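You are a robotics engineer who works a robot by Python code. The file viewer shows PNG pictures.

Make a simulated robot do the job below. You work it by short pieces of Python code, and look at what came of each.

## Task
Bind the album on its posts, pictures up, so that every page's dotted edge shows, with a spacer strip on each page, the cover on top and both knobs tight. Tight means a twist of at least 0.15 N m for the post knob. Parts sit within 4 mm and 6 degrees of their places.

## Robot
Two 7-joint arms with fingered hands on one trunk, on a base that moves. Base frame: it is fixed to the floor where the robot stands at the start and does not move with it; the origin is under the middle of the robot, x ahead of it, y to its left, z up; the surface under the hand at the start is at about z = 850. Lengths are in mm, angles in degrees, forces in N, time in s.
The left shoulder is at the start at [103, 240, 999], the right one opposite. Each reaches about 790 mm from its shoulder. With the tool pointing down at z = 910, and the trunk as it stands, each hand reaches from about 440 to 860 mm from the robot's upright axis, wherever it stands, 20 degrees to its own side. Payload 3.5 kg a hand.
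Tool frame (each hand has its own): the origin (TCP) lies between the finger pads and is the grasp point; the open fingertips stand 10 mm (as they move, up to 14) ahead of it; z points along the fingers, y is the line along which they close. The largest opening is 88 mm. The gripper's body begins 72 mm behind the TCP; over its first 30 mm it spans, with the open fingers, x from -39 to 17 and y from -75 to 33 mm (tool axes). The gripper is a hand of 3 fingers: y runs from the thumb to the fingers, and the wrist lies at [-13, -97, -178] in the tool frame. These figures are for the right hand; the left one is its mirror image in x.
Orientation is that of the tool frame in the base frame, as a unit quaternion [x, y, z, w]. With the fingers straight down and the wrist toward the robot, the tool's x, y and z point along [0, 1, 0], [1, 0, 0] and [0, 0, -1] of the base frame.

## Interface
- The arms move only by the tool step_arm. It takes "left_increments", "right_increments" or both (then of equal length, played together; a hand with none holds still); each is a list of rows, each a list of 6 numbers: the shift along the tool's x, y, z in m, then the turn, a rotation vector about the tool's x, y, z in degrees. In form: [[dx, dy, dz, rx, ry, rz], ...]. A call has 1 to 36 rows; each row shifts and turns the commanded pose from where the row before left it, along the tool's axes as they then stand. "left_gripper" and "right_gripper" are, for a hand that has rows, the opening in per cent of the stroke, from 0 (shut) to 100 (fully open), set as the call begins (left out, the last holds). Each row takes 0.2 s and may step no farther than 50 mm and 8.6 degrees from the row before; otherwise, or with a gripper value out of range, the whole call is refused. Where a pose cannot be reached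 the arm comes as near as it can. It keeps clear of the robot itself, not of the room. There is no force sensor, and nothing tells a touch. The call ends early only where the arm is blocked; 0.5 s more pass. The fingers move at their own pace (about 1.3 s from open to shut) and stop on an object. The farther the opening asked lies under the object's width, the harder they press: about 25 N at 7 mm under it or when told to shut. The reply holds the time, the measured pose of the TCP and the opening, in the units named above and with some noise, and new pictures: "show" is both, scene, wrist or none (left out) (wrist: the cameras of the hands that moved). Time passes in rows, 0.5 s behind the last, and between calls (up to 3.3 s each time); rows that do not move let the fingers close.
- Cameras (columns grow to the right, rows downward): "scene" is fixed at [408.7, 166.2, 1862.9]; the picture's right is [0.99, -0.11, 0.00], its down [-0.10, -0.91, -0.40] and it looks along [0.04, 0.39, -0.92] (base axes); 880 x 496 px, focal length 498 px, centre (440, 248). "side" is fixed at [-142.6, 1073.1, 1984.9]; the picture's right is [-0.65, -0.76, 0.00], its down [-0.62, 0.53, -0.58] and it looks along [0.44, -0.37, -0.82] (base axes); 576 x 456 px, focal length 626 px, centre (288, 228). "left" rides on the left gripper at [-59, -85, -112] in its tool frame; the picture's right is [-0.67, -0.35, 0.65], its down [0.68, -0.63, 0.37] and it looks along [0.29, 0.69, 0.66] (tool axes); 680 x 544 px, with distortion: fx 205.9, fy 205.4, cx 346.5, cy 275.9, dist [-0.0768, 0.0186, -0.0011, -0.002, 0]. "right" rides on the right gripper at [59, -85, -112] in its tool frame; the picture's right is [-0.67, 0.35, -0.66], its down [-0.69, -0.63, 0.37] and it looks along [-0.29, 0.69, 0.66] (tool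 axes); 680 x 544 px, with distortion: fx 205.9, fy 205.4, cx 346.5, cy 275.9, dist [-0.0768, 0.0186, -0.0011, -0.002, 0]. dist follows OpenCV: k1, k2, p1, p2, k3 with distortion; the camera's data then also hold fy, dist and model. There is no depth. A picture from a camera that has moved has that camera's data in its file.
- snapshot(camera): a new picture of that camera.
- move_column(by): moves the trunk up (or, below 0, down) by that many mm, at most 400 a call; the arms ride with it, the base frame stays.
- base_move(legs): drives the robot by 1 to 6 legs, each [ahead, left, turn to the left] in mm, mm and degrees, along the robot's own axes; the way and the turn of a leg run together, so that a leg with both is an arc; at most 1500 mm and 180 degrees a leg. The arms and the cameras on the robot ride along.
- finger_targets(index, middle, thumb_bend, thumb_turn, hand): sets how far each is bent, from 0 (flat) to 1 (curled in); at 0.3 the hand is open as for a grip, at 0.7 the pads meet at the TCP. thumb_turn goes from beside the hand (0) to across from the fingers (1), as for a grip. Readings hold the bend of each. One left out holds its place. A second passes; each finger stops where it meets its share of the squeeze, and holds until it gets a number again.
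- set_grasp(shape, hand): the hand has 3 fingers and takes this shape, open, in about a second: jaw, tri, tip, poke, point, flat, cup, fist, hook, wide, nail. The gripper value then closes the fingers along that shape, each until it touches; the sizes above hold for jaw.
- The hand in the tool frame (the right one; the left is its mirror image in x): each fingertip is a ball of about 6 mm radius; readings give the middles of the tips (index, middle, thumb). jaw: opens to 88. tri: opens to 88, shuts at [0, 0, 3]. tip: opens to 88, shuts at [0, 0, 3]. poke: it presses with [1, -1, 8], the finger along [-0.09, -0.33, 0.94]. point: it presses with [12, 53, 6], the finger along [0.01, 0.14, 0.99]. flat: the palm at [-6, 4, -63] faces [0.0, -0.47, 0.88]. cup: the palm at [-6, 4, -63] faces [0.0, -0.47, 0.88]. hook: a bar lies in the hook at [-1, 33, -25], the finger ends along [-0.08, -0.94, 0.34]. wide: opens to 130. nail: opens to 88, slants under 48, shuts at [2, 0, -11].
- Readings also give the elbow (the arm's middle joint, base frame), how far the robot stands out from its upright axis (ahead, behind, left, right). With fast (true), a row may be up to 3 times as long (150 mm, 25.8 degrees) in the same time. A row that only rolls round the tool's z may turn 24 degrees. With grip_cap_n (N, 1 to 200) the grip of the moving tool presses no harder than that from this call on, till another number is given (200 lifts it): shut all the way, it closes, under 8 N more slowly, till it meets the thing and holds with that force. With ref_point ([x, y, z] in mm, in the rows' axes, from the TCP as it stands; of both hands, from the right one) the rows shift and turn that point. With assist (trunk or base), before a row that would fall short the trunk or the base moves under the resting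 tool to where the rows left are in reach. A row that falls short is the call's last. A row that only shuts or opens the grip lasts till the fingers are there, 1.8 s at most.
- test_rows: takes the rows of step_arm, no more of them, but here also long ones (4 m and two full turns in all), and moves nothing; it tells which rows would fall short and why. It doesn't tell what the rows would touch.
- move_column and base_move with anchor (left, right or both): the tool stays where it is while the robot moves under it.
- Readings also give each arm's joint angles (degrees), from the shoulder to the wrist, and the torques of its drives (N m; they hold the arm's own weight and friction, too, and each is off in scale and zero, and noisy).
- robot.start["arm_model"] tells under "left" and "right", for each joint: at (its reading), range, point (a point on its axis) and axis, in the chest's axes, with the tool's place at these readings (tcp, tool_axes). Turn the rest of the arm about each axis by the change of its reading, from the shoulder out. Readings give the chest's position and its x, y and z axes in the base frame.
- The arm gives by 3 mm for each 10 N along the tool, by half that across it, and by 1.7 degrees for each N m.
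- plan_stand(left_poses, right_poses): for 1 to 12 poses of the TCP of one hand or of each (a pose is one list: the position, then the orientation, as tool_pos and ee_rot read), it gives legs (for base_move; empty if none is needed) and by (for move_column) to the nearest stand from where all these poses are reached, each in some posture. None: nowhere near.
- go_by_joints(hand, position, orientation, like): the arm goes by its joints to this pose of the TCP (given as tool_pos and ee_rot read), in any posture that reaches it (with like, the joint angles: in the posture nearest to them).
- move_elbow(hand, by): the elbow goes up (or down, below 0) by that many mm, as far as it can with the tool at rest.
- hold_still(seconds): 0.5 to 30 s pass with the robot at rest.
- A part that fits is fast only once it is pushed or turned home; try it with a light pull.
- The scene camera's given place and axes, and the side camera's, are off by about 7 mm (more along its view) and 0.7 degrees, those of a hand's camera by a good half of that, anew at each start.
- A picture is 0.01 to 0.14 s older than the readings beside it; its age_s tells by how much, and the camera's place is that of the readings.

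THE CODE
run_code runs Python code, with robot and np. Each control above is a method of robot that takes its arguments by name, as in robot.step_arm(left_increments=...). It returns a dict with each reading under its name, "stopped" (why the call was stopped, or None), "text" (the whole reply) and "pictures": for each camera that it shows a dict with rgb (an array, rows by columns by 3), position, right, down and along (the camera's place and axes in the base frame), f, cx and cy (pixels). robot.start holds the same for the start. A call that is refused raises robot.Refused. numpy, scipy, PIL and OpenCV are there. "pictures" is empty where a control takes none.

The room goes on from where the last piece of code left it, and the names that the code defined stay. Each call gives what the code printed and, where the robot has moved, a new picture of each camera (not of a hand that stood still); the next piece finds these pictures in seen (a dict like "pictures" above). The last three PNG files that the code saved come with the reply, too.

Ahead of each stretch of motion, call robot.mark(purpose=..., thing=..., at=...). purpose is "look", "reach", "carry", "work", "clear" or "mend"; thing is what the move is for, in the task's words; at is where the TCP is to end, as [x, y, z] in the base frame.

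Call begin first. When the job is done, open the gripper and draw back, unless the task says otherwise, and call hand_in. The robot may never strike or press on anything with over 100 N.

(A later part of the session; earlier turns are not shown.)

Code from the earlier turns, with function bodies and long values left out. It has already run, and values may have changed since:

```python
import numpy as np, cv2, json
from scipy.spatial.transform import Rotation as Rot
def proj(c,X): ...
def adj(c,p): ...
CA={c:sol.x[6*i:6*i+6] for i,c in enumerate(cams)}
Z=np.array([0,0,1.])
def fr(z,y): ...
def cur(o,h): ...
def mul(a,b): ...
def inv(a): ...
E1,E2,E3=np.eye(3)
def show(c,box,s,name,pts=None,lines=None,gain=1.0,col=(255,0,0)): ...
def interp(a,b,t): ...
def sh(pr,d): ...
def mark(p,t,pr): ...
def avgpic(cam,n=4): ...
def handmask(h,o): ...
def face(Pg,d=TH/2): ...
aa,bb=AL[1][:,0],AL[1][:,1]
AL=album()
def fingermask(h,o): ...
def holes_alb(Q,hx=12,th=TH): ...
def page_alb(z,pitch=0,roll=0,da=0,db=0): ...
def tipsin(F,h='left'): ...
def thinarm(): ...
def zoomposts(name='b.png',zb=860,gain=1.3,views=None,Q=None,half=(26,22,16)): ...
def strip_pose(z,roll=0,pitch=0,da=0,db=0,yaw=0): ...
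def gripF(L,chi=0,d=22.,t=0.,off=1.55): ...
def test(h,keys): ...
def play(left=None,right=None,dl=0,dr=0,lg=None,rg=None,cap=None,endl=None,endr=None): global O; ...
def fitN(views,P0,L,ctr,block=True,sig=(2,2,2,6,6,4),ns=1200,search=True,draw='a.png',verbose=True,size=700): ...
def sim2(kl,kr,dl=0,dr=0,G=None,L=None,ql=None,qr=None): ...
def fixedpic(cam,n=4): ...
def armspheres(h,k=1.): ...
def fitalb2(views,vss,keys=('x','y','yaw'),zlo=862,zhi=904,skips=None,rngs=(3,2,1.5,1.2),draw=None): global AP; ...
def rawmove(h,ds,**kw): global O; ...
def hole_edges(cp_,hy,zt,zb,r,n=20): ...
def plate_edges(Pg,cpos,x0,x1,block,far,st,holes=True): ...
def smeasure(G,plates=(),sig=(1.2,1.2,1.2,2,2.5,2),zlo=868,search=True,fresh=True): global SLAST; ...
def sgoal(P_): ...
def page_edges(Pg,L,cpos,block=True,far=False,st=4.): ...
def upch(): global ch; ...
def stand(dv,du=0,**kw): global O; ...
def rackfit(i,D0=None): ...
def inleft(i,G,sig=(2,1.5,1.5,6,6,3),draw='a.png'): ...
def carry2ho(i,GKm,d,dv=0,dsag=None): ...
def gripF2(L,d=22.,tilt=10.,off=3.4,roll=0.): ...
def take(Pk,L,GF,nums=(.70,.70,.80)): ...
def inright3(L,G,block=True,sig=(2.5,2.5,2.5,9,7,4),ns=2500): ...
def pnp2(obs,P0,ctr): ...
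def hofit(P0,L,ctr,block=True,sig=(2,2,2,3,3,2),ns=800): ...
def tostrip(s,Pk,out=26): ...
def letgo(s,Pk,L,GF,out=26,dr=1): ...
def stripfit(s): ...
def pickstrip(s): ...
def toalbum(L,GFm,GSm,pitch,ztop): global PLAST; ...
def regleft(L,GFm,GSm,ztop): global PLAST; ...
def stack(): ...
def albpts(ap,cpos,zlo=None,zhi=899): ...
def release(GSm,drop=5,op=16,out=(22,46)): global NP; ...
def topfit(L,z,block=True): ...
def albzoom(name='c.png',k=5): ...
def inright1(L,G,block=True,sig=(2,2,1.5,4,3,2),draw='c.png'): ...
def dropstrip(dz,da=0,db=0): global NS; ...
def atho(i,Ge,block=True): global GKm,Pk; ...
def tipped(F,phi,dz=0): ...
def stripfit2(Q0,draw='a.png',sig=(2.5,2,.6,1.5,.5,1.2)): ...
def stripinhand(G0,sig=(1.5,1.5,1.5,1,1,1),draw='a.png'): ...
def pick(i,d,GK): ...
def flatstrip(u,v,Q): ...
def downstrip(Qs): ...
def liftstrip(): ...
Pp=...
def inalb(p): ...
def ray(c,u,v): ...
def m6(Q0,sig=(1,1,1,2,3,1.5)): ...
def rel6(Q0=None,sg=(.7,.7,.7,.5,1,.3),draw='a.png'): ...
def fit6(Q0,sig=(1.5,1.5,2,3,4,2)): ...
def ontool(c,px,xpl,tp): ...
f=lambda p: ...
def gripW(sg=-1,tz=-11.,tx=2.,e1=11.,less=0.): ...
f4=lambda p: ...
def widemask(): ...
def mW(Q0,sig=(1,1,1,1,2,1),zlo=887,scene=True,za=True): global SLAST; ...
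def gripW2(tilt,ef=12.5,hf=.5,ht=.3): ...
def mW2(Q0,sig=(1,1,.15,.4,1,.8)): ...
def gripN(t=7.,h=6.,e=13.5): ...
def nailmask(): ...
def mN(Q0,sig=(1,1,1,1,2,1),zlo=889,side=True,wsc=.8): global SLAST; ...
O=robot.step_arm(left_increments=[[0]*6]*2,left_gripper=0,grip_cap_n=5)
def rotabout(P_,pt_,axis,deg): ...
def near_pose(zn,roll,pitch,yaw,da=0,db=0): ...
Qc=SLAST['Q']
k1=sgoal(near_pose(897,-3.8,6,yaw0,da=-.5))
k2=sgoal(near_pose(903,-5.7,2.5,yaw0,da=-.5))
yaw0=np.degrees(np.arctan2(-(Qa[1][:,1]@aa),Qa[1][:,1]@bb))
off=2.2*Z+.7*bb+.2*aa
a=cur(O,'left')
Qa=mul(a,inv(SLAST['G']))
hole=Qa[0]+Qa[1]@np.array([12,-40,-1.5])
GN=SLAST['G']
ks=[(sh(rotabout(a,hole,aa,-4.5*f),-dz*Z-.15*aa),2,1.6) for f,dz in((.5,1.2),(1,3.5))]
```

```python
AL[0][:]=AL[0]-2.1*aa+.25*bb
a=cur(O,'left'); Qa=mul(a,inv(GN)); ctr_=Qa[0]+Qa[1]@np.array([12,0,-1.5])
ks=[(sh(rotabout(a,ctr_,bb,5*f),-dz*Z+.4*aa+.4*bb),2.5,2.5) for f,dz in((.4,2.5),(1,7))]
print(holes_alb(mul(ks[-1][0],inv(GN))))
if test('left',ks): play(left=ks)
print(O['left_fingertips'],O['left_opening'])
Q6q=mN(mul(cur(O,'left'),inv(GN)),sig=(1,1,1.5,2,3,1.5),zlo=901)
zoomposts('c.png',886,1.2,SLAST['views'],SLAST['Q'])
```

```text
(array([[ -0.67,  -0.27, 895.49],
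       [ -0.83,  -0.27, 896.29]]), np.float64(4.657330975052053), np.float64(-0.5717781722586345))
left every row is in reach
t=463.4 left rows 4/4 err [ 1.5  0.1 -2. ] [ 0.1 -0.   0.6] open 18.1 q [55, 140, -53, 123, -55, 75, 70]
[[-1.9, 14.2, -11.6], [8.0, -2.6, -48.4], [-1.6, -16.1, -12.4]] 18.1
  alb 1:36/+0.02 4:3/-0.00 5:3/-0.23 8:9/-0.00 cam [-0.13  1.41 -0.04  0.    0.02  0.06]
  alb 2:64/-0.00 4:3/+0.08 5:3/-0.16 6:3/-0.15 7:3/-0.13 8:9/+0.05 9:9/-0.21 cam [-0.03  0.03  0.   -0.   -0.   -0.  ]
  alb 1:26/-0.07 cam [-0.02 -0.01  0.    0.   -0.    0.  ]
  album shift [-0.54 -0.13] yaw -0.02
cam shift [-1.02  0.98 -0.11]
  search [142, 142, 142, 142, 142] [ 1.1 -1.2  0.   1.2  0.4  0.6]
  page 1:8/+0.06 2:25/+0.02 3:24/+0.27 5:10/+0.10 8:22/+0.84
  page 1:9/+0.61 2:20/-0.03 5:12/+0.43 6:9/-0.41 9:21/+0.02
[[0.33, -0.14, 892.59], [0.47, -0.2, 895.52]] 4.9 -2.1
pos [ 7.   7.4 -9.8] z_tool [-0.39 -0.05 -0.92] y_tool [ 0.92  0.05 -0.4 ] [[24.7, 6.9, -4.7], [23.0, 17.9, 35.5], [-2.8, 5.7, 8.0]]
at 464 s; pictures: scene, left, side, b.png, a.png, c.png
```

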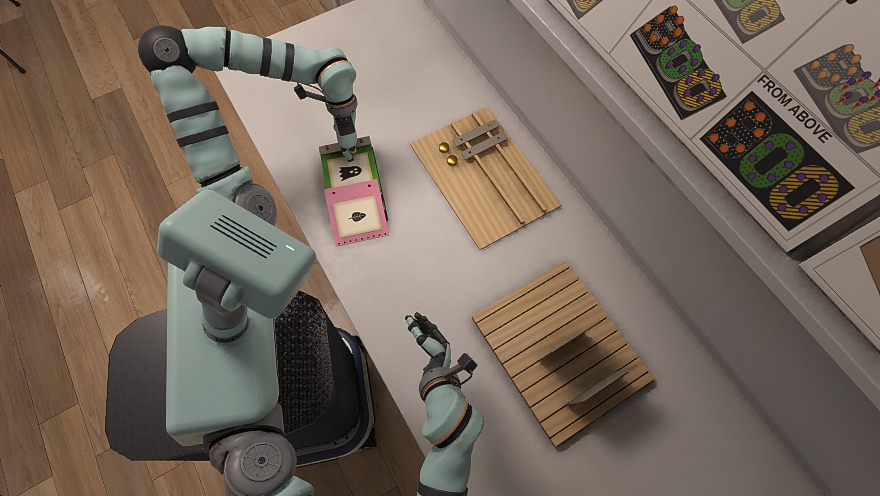

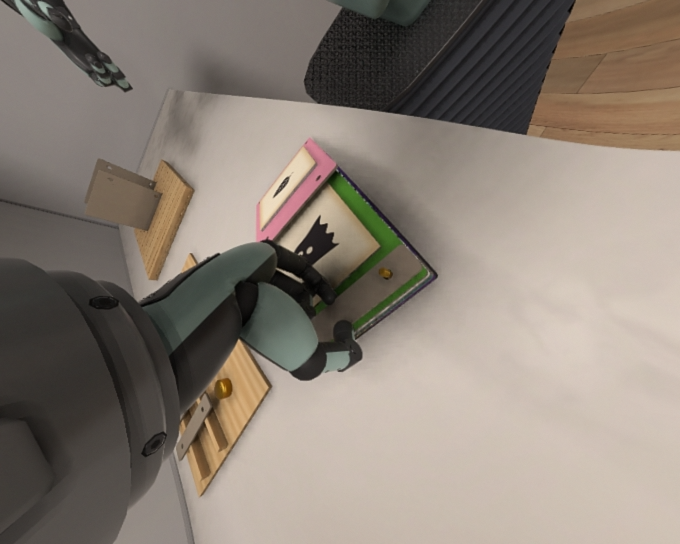

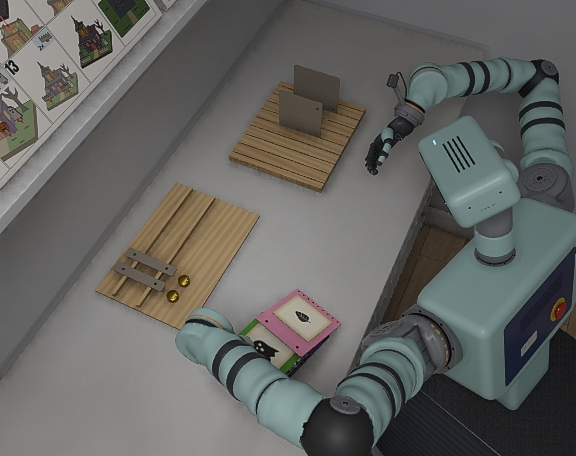

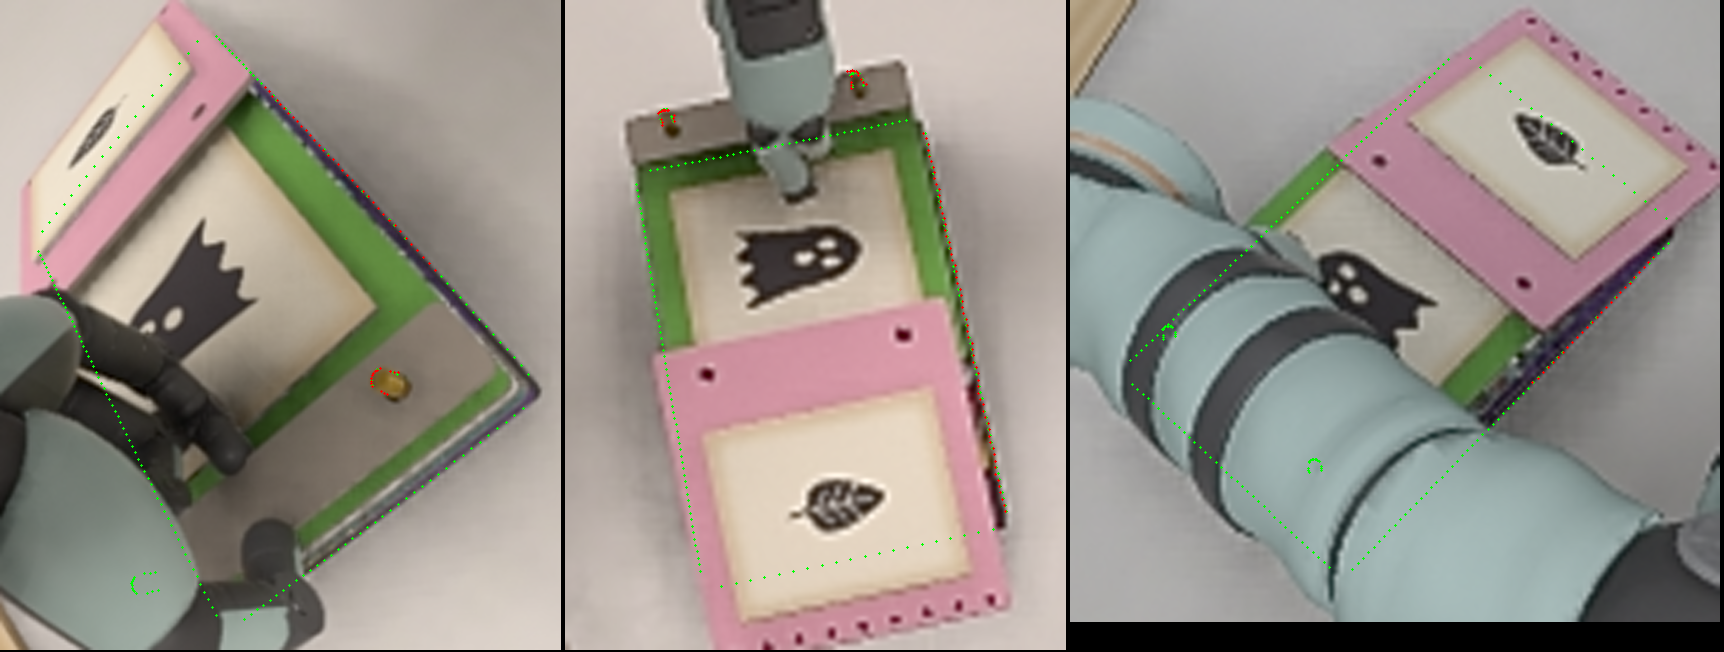

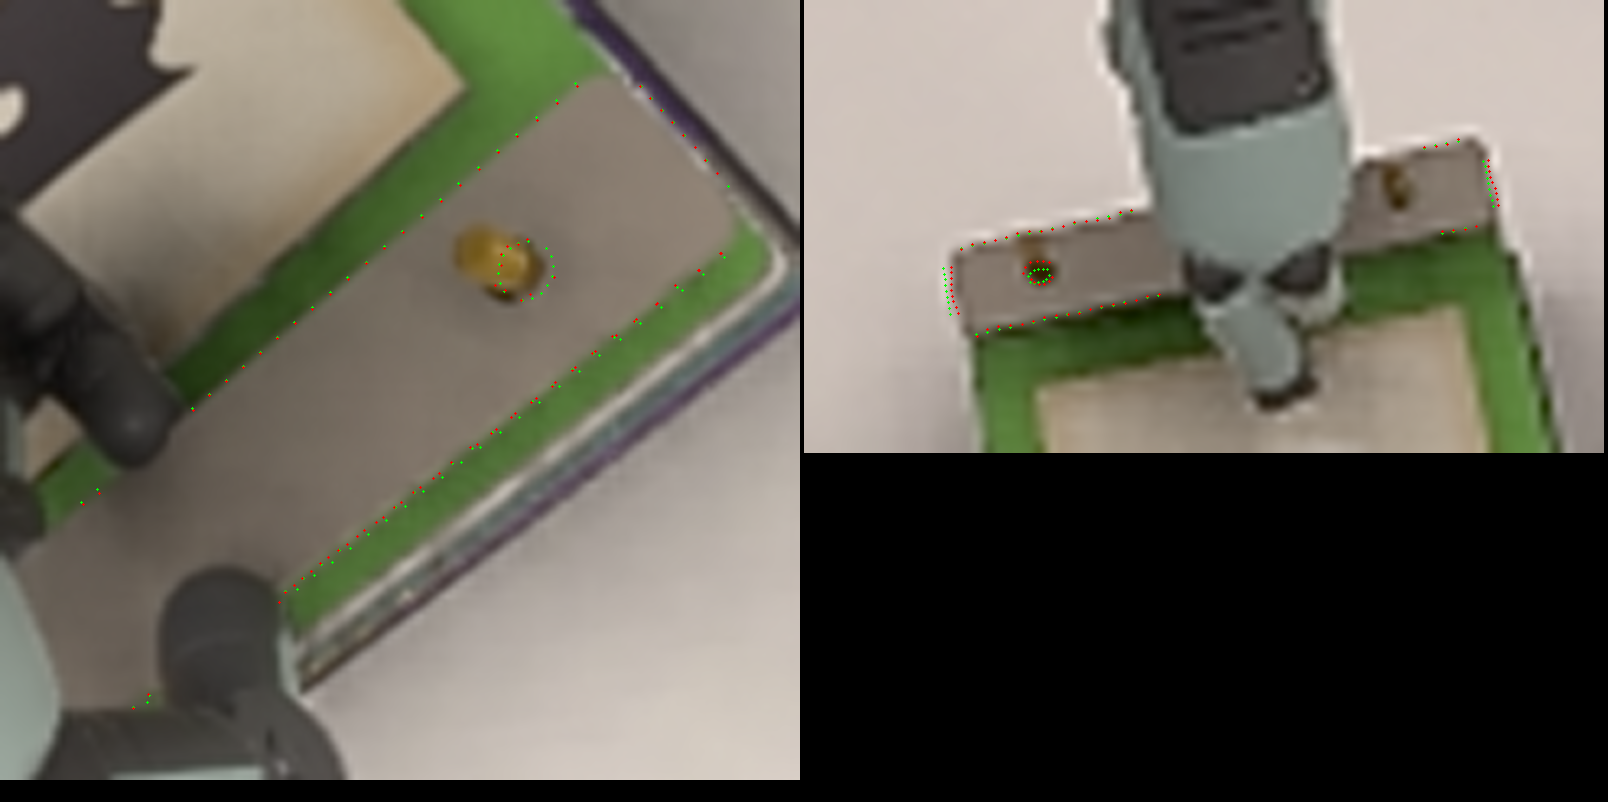

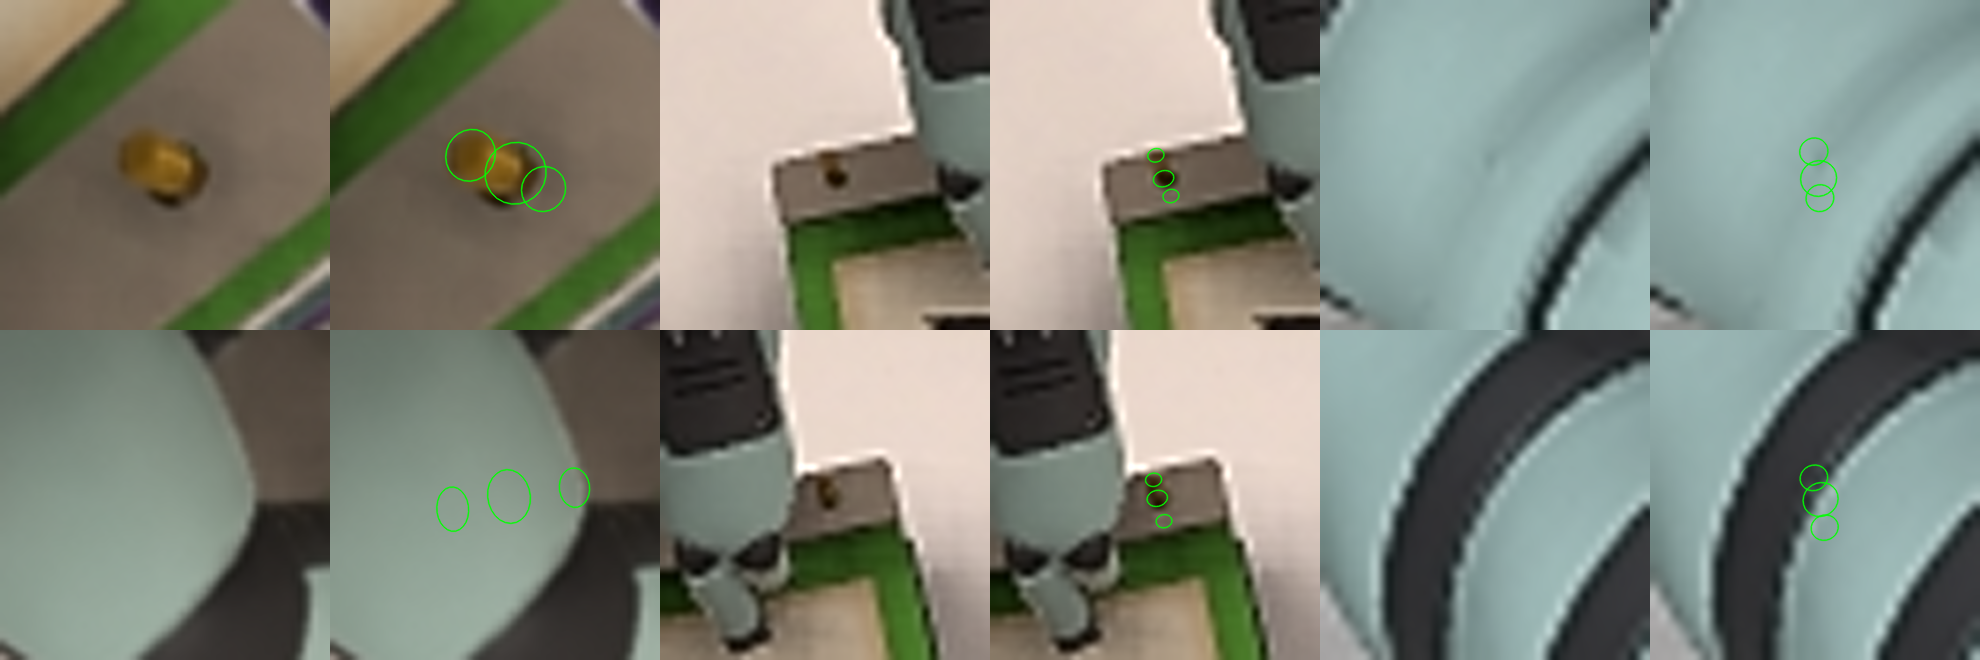

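```python
a=cur(O,'left'); mark('clear','spacer strip',sh(a,45*Z+30*aa))
rawmove('left',[1.2*Z,1.2*Z,0*Z,0*Z],left_gripper=44); print(O['left_fingertips'])
a=cur(O,'left'); hv=(AL[0]+52*aa+0*bb+940*Z,AL[1]@fr(-E3,E1))
ks=[(sh(a,24*Z),10,5),(hv,20,7)]
if test('left',ks): play(left=ks)
cL=adj(avgpic('left',6),CA['left']); ctr=proj(cL,np.array([AL[0]+890*Z+40*aa]))[0]; x0,y0=np.round(ctr).astype(int)-130
show(cL,(x0,y0,x0+260,y0+260),4,'b.png',gain=1.3); albzoom('c.png',6)
```

```text
t=465.0 None moved [ 2.7 -0.6  4.1]
[[-0.5, 25.6, -10.2], [7.3, -3.6, -41.3], [-0.3, -25.9, -11.6]]
left every row is in reach
t=466.9 left rows 7/7 err [ 0.3  2.7 -0.6] [ 0.2  0.1 -0.3] open 37.7 q [68, 140, -57, 121, -45, 88, 61]
at 467 s; pictures: scene, left, side, b.png, c.png
```

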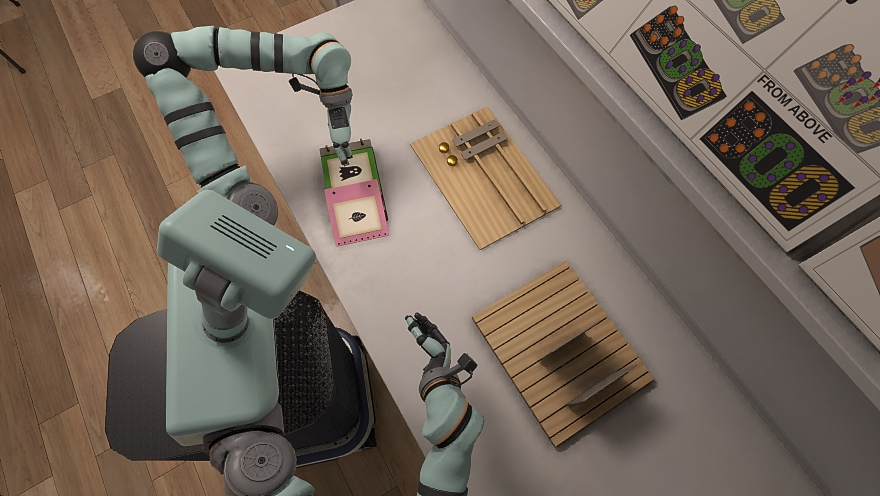

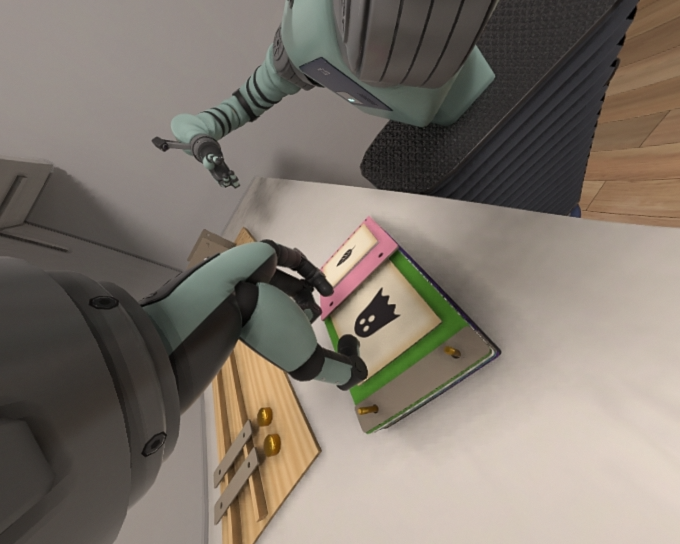

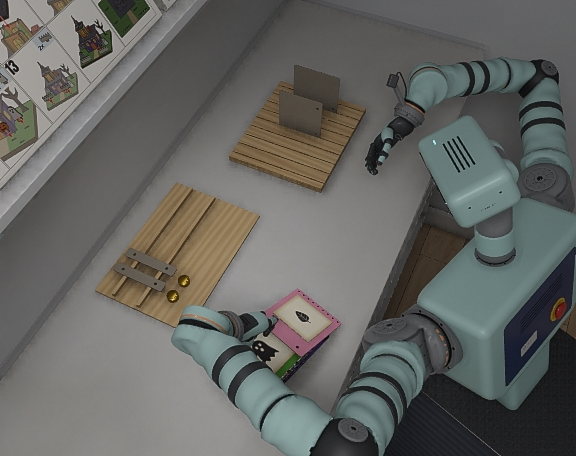

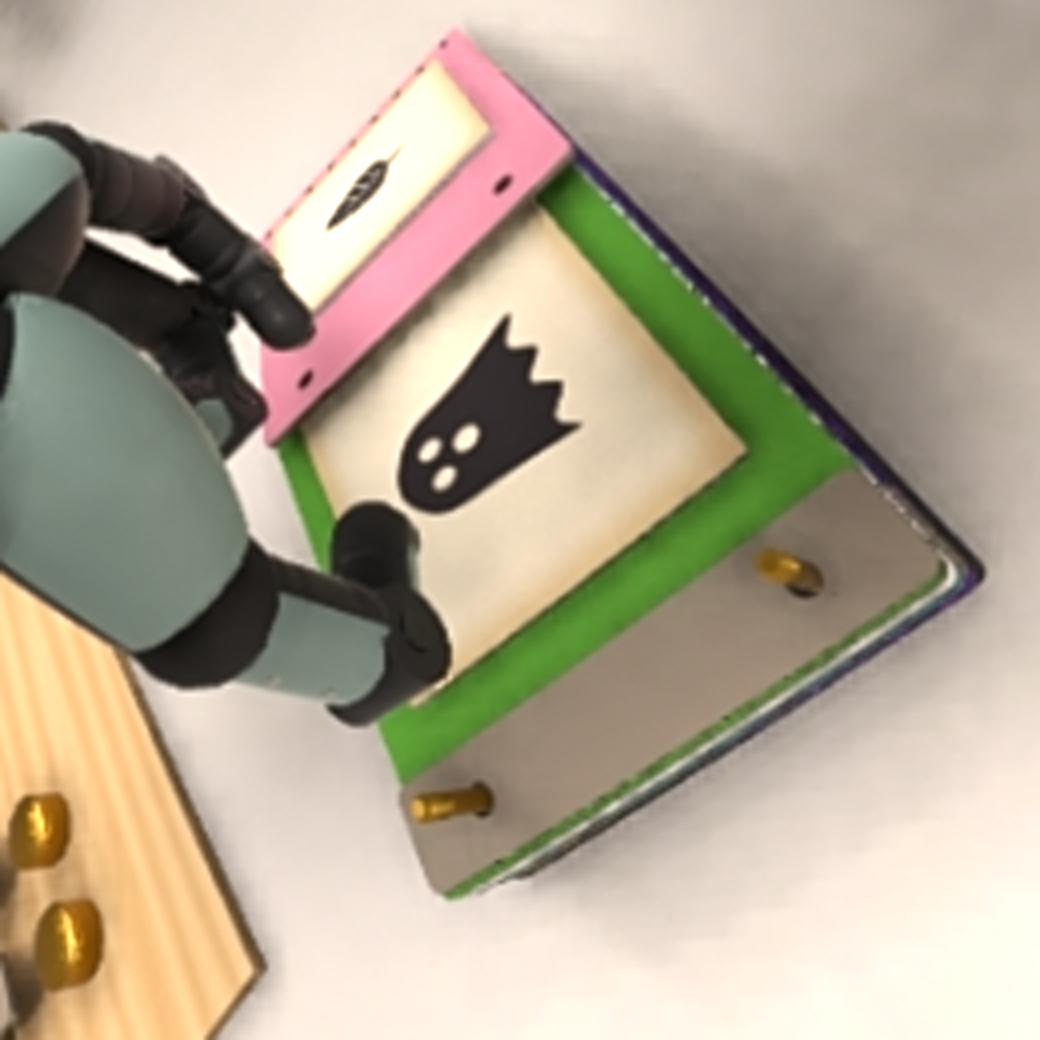

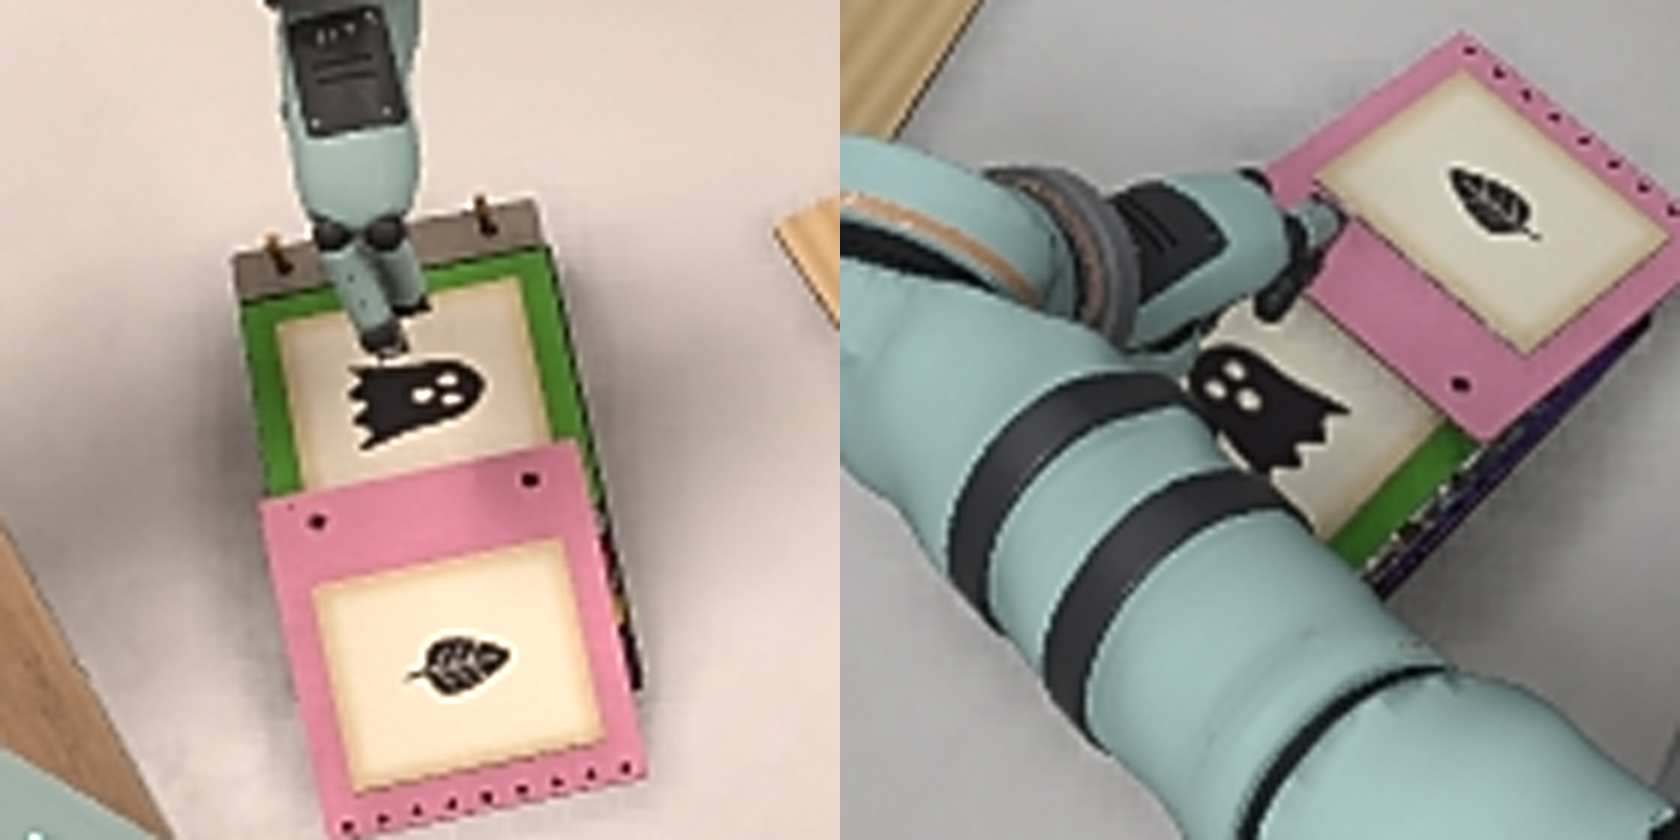

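```python
NS=6
cL=adj(avgpic('left',8),CA['left']); wm=nailmask(); sF=armspheres('left')+wm+armspheres('right'); plS=[(face(sh(Pp,5*aa-1.5*Z)),-3,134,63)]
vs=[(cL,wm,plS)]+[(fixedpic(k,8),sF,plS) for k in('scene','side')]
cs_=fitalb2(vs,[(1.,1.,.5,.12,.12,.12)]+[(.1,.1,.1,.001,.001,.001)]*2,zlo=889,zhi=906,skips=[(),(),(4,5,6,7)],draw='b.png'); print('cam shift',((cs_[0]['position']-cL['position'])@AL[1]).round(2))
views=[(cs_[0],wm,1.),(cs_[1],wm,1.),(cs_[2],sF,1.)]
Pp=fitN(views,sh(Pp,5*aa-1.5*Z),130,(65,0,0),True,sig=(3,2,2,1.5,2,1.5),ns=1200,draw='a.png')
print([inalb(Pp[0]+Pp[1]@np.array([x,y,-1.5])) for x,y in((0,-60),(0,60),(130,-60),(130,60))],holes_alb(face(Pp))[1:])
Pg=fitN([(cs_[0],wm,1.,[(face(Pp),0,130,60),(strip_pose(884.3),-1,25,61)]),(cs_[1],wm,1.,[(face(Pp),0,130,60),(strip_pose(884.3),-1,25,61)])],page_alb(881.3),140,(70,0,0),True,sig=(1,1,1,.5,.5,.5),ns=600,draw='c.png'); print(holes_alb(face(Pg)))
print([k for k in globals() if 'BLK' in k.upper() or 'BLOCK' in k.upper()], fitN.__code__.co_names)
```

```text
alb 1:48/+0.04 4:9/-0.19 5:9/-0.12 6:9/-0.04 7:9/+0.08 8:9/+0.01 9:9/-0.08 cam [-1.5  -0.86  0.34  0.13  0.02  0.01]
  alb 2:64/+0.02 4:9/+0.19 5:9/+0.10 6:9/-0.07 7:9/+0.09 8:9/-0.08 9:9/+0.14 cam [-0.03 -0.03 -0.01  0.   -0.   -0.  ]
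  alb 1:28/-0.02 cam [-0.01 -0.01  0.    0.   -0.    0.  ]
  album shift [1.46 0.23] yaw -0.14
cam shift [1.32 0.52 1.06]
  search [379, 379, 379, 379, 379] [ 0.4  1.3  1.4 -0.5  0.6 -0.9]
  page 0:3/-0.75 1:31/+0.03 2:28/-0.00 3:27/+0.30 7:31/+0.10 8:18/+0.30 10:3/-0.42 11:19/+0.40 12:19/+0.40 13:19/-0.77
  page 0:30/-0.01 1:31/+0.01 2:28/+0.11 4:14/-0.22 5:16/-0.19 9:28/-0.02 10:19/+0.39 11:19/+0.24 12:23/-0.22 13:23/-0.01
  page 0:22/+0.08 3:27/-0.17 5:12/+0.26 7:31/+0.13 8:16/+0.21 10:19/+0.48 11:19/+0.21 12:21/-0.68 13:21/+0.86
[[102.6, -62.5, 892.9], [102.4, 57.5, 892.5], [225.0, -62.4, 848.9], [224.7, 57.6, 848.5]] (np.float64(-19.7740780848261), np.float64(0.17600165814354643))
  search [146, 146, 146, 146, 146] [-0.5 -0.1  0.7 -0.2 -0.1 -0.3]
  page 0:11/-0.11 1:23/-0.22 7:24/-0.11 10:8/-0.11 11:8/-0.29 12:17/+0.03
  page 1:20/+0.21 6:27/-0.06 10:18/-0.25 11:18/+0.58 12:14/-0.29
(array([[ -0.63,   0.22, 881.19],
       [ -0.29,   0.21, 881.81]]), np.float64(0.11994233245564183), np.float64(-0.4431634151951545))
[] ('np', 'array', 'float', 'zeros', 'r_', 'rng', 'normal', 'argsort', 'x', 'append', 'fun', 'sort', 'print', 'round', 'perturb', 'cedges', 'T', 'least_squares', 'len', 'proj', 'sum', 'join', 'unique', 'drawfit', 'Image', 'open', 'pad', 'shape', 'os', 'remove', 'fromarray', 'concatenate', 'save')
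at 467 s; pictures: b.png, a.png, c.png
```

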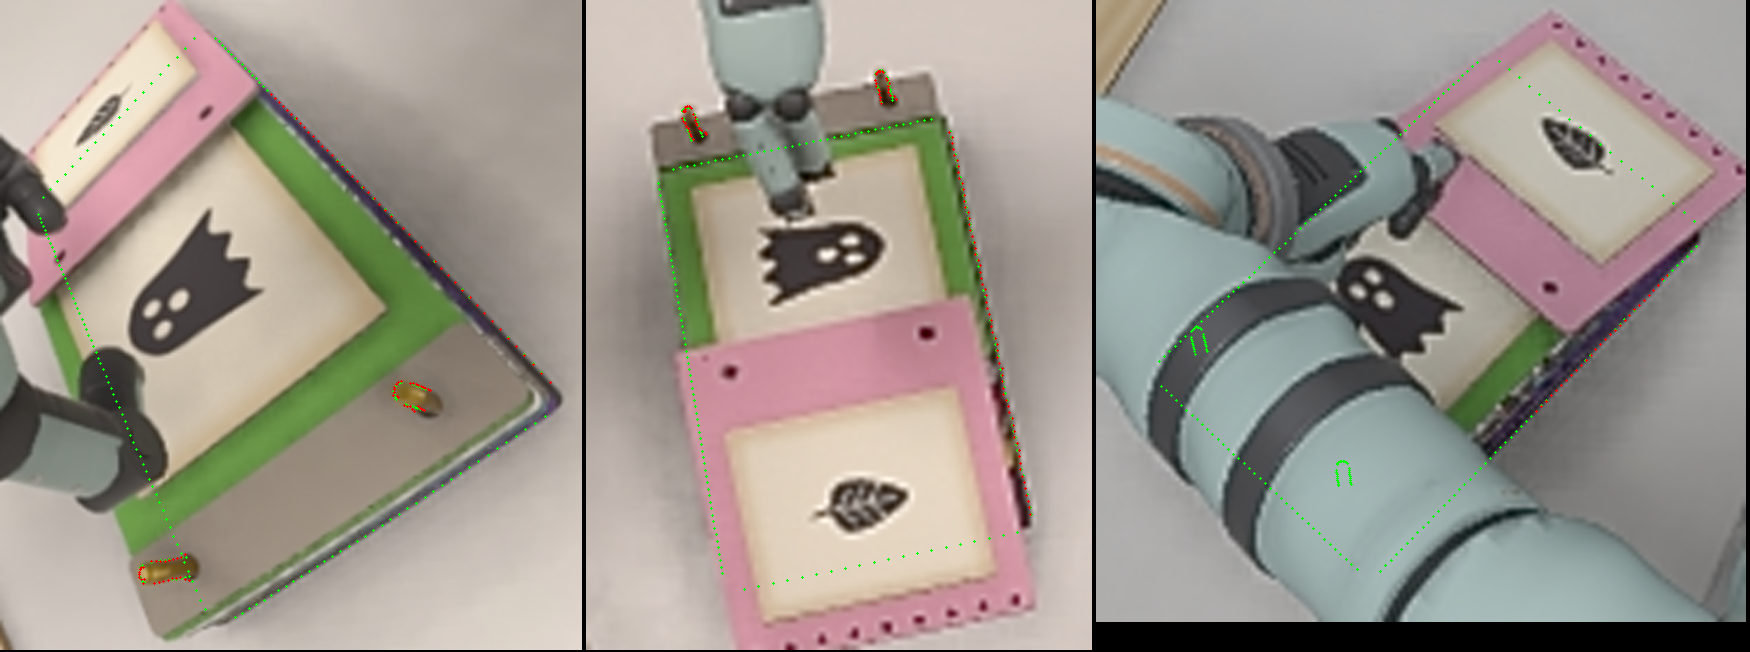

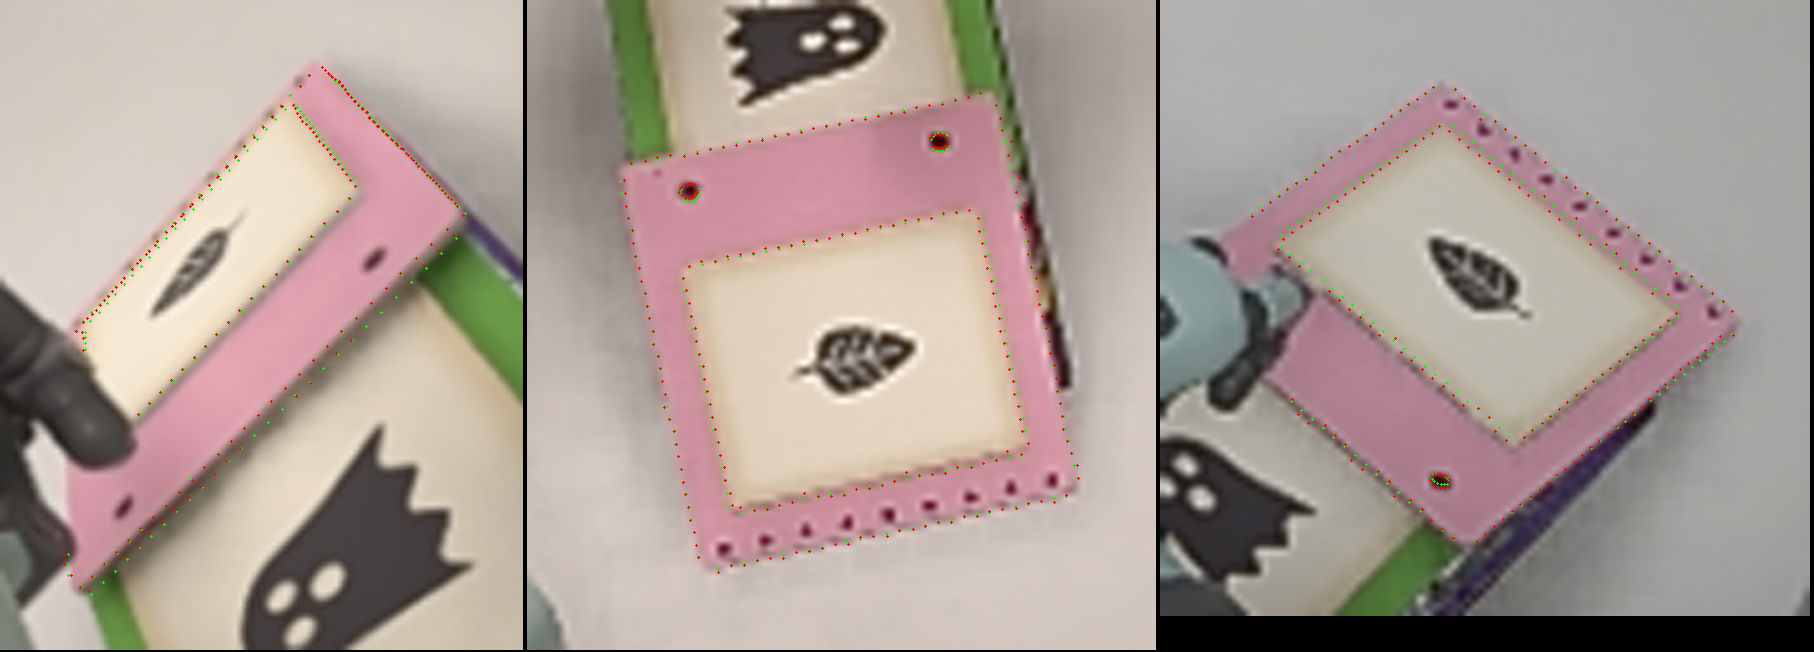

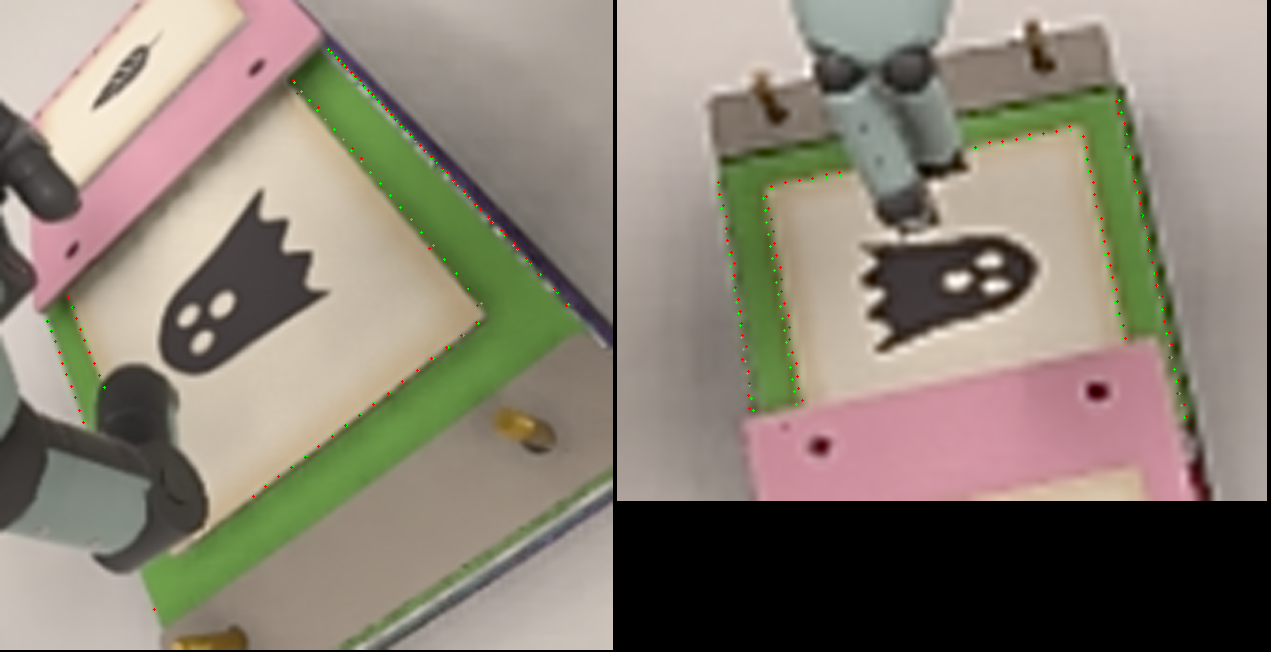

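```python
L=130
Rl=AL[1]@Rot.from_euler('y',6,degrees=True).as_matrix()@fr(-E3,E1); print((AL[1].T@Rl).round(2))
tf=np.array([2.5,20.,4.]); Dm=(.7*aa+.6*bb+.6*Z,np.eye(3))
def lpress(a_,z_,b_=-2.5): return AL[0]+a_*aa+b_*bb+z_*Z-Rl@tf-Dm[0],Rl
Pflat=page_alb(886.5,da=111,db=-2.5); GF=gripF(L,d=22)
def grflat(Pf,hp=14.,up=1.2): g=mul(Pf,GF); return sh(rotabout(g,g[0],Pf[1][:,1],-hp),up*Z)
gr=grflat(Pflat); print(inalb(gr[0]),(AL[1].T@gr[1]).round(2))
pre=sh(gr,48*aa+10*Z); kl=[lpress(100,918),(lpress(109.5,904),12,5)]; kr=[(sh(pre,50*aa+45*Z),36,6),(pre,24,5)]
sim2(kl,kr+[gr]); print(test('left',kl+[lpress(103,895)]),test('right',kr+[gr,sh(gr,60*Z-30*aa)]))
```

```text
[[-0.    0.99 -0.1 ]
 [ 1.   -0.   -0.  ]
 [ 0.   -0.1  -0.99]]
[207.0, -2.5, 890.8] [[-0.    0.24 -0.97]
 [ 1.    0.    0.  ]
 [ 0.   -0.97 -0.24]]
gap [332, 322, 301, 279, 258, 237, 216, 194, 174, 160, 149, 134, 111, 97]
err 0 margins 8 9 J4min 121 [65, 137, -51, 131, -47, 75, 75] m10 [119, 24, -79, 116, -118, 55, 20] m28
left every row is in reach
right every row is in reach
True True
at 467 s; pictures: scene, side
```

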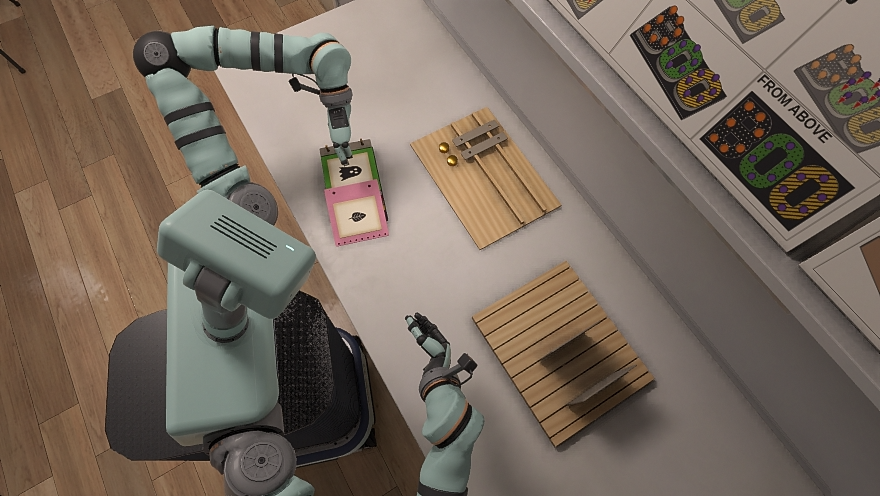

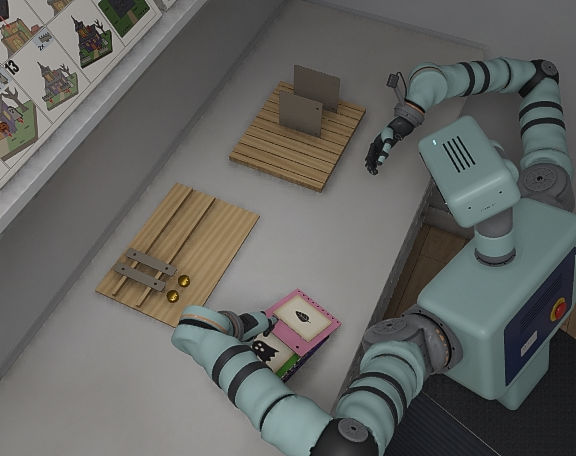

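```python
mark('mend','page',gr)
O=robot.set_grasp(shape='jaw',hand='left')
play(left=kl,right=kr,lg=32,rg=26,dl=2)
tp=cur(O,'left'); print([inalb(tp[0]+Dm[0]+tp[1]@np.array(t_)) for t_ in O['left_fingertips']]); tr=cur(O,'right'); print([inalb(tr[0]+tr[1]@np.array(t_)) for t_ in O['right_fingertips']])
def pinkfit(P0,sig=(2,1.5,1.5,1.5,3,1),ctr=(12,0,0),draw='a.png'):
    sL=handmask('left',O)+fingermask('left',O)+handmask('right',O); sF=armspheres('left')+armspheres('right')
    cL=adj(avgpic('left',5),CA['left']); cL['position']=cL['position']+Dm[0]; cR=adj(avgpic('right',5),CA['right'])
    views=[(cL,sL,1.),(fixedpic('scene'),thinarm()+armspheres('right'),1.),(fixedpic('side'),sF,1.),(cR,handmask('right',O)+fingermask('right',O)+thinarm(),.7)]
    P_=fitN(views,P0,130,ctr,True,sig=sig,ns=1200,draw=draw,size=480); print([inalb(P_[0]+P_[1]@np.array([x,y,-1.5])) for x,y in((0,-60),(0,60),(130,-60),(130,60))],np.round(holes_alb(face(P_))[1:],1)); return P_
P1=pinkfit(Pp); print('left tips on the page',tipsin(sh(face(P1),-Dm[0])))
```

```text
t=470.8 left rows 4/12 err [ 0.6 -1.6 -0.6] [-0.  0.  0.] open 27.6 q [65, 138, -50, 132, -46, 75, 75]
t=470.8 right rows 12/12 err [0.5 0.3 0.5] [ 0.2 -0.2 -0.1] open 21.7 q [117, 34, -77, 126, -118, 57, 19]
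[[111.2, -9.2, 904.5], [111.4, 5.1, 904.5], [69.7, -4.4, 907.5]]
[[254.1, 2.7, 883.8], [255.5, -11.8, 882.0], [247.9, -1.5, 918.4]]
  search [453, 453, 453, 453, 453] [-0.1 -0.1 -0.   0.1  0.3  0.2]
  page 1:31/-0.11 2:12/+0.03 3:19/+0.41 5:7/-0.39 7:31/+0.10 8:12/+0.51 11:19/+0.42 12:9/+0.62 13:1/-0.10
  page 1:31/+0.07 2:19/+0.20 4:16/-0.21 5:16/-0.05 6:29/-0.02 9:22/-0.16 10:19/+0.45 11:19/+0.25 12:23/-0.12 13:20/+0.01
  page 0:12/-0.03 3:28/-0.13 5:14/+0.25 7:31/+0.14 10:7/+0.38 11:19/+0.11 12:10/-0.68 13:22/+0.64
  page 0:11/-0.42 1:18/-0.18 2:22/+0.52 3:14/+0.19 4:7/+0.35 5:7/-0.26 9:7/+0.82 10:18/+0.25 11:10/-0.40 12:23/-0.47 13:14/-0.25
[[103.1, -63.1, 893.0], [101.6, 56.9, 892.1], [225.4, -61.9, 849.0], [223.9, 58.1, 848.1]] [-19.8   0.5]
left tips on the page [[4.2, -6.3, 11.2], [4.6, 8.0, 11.4], [-35.8, -1.1, 0.0]]
at 471 s; pictures: scene, right, left, side, a.png
```

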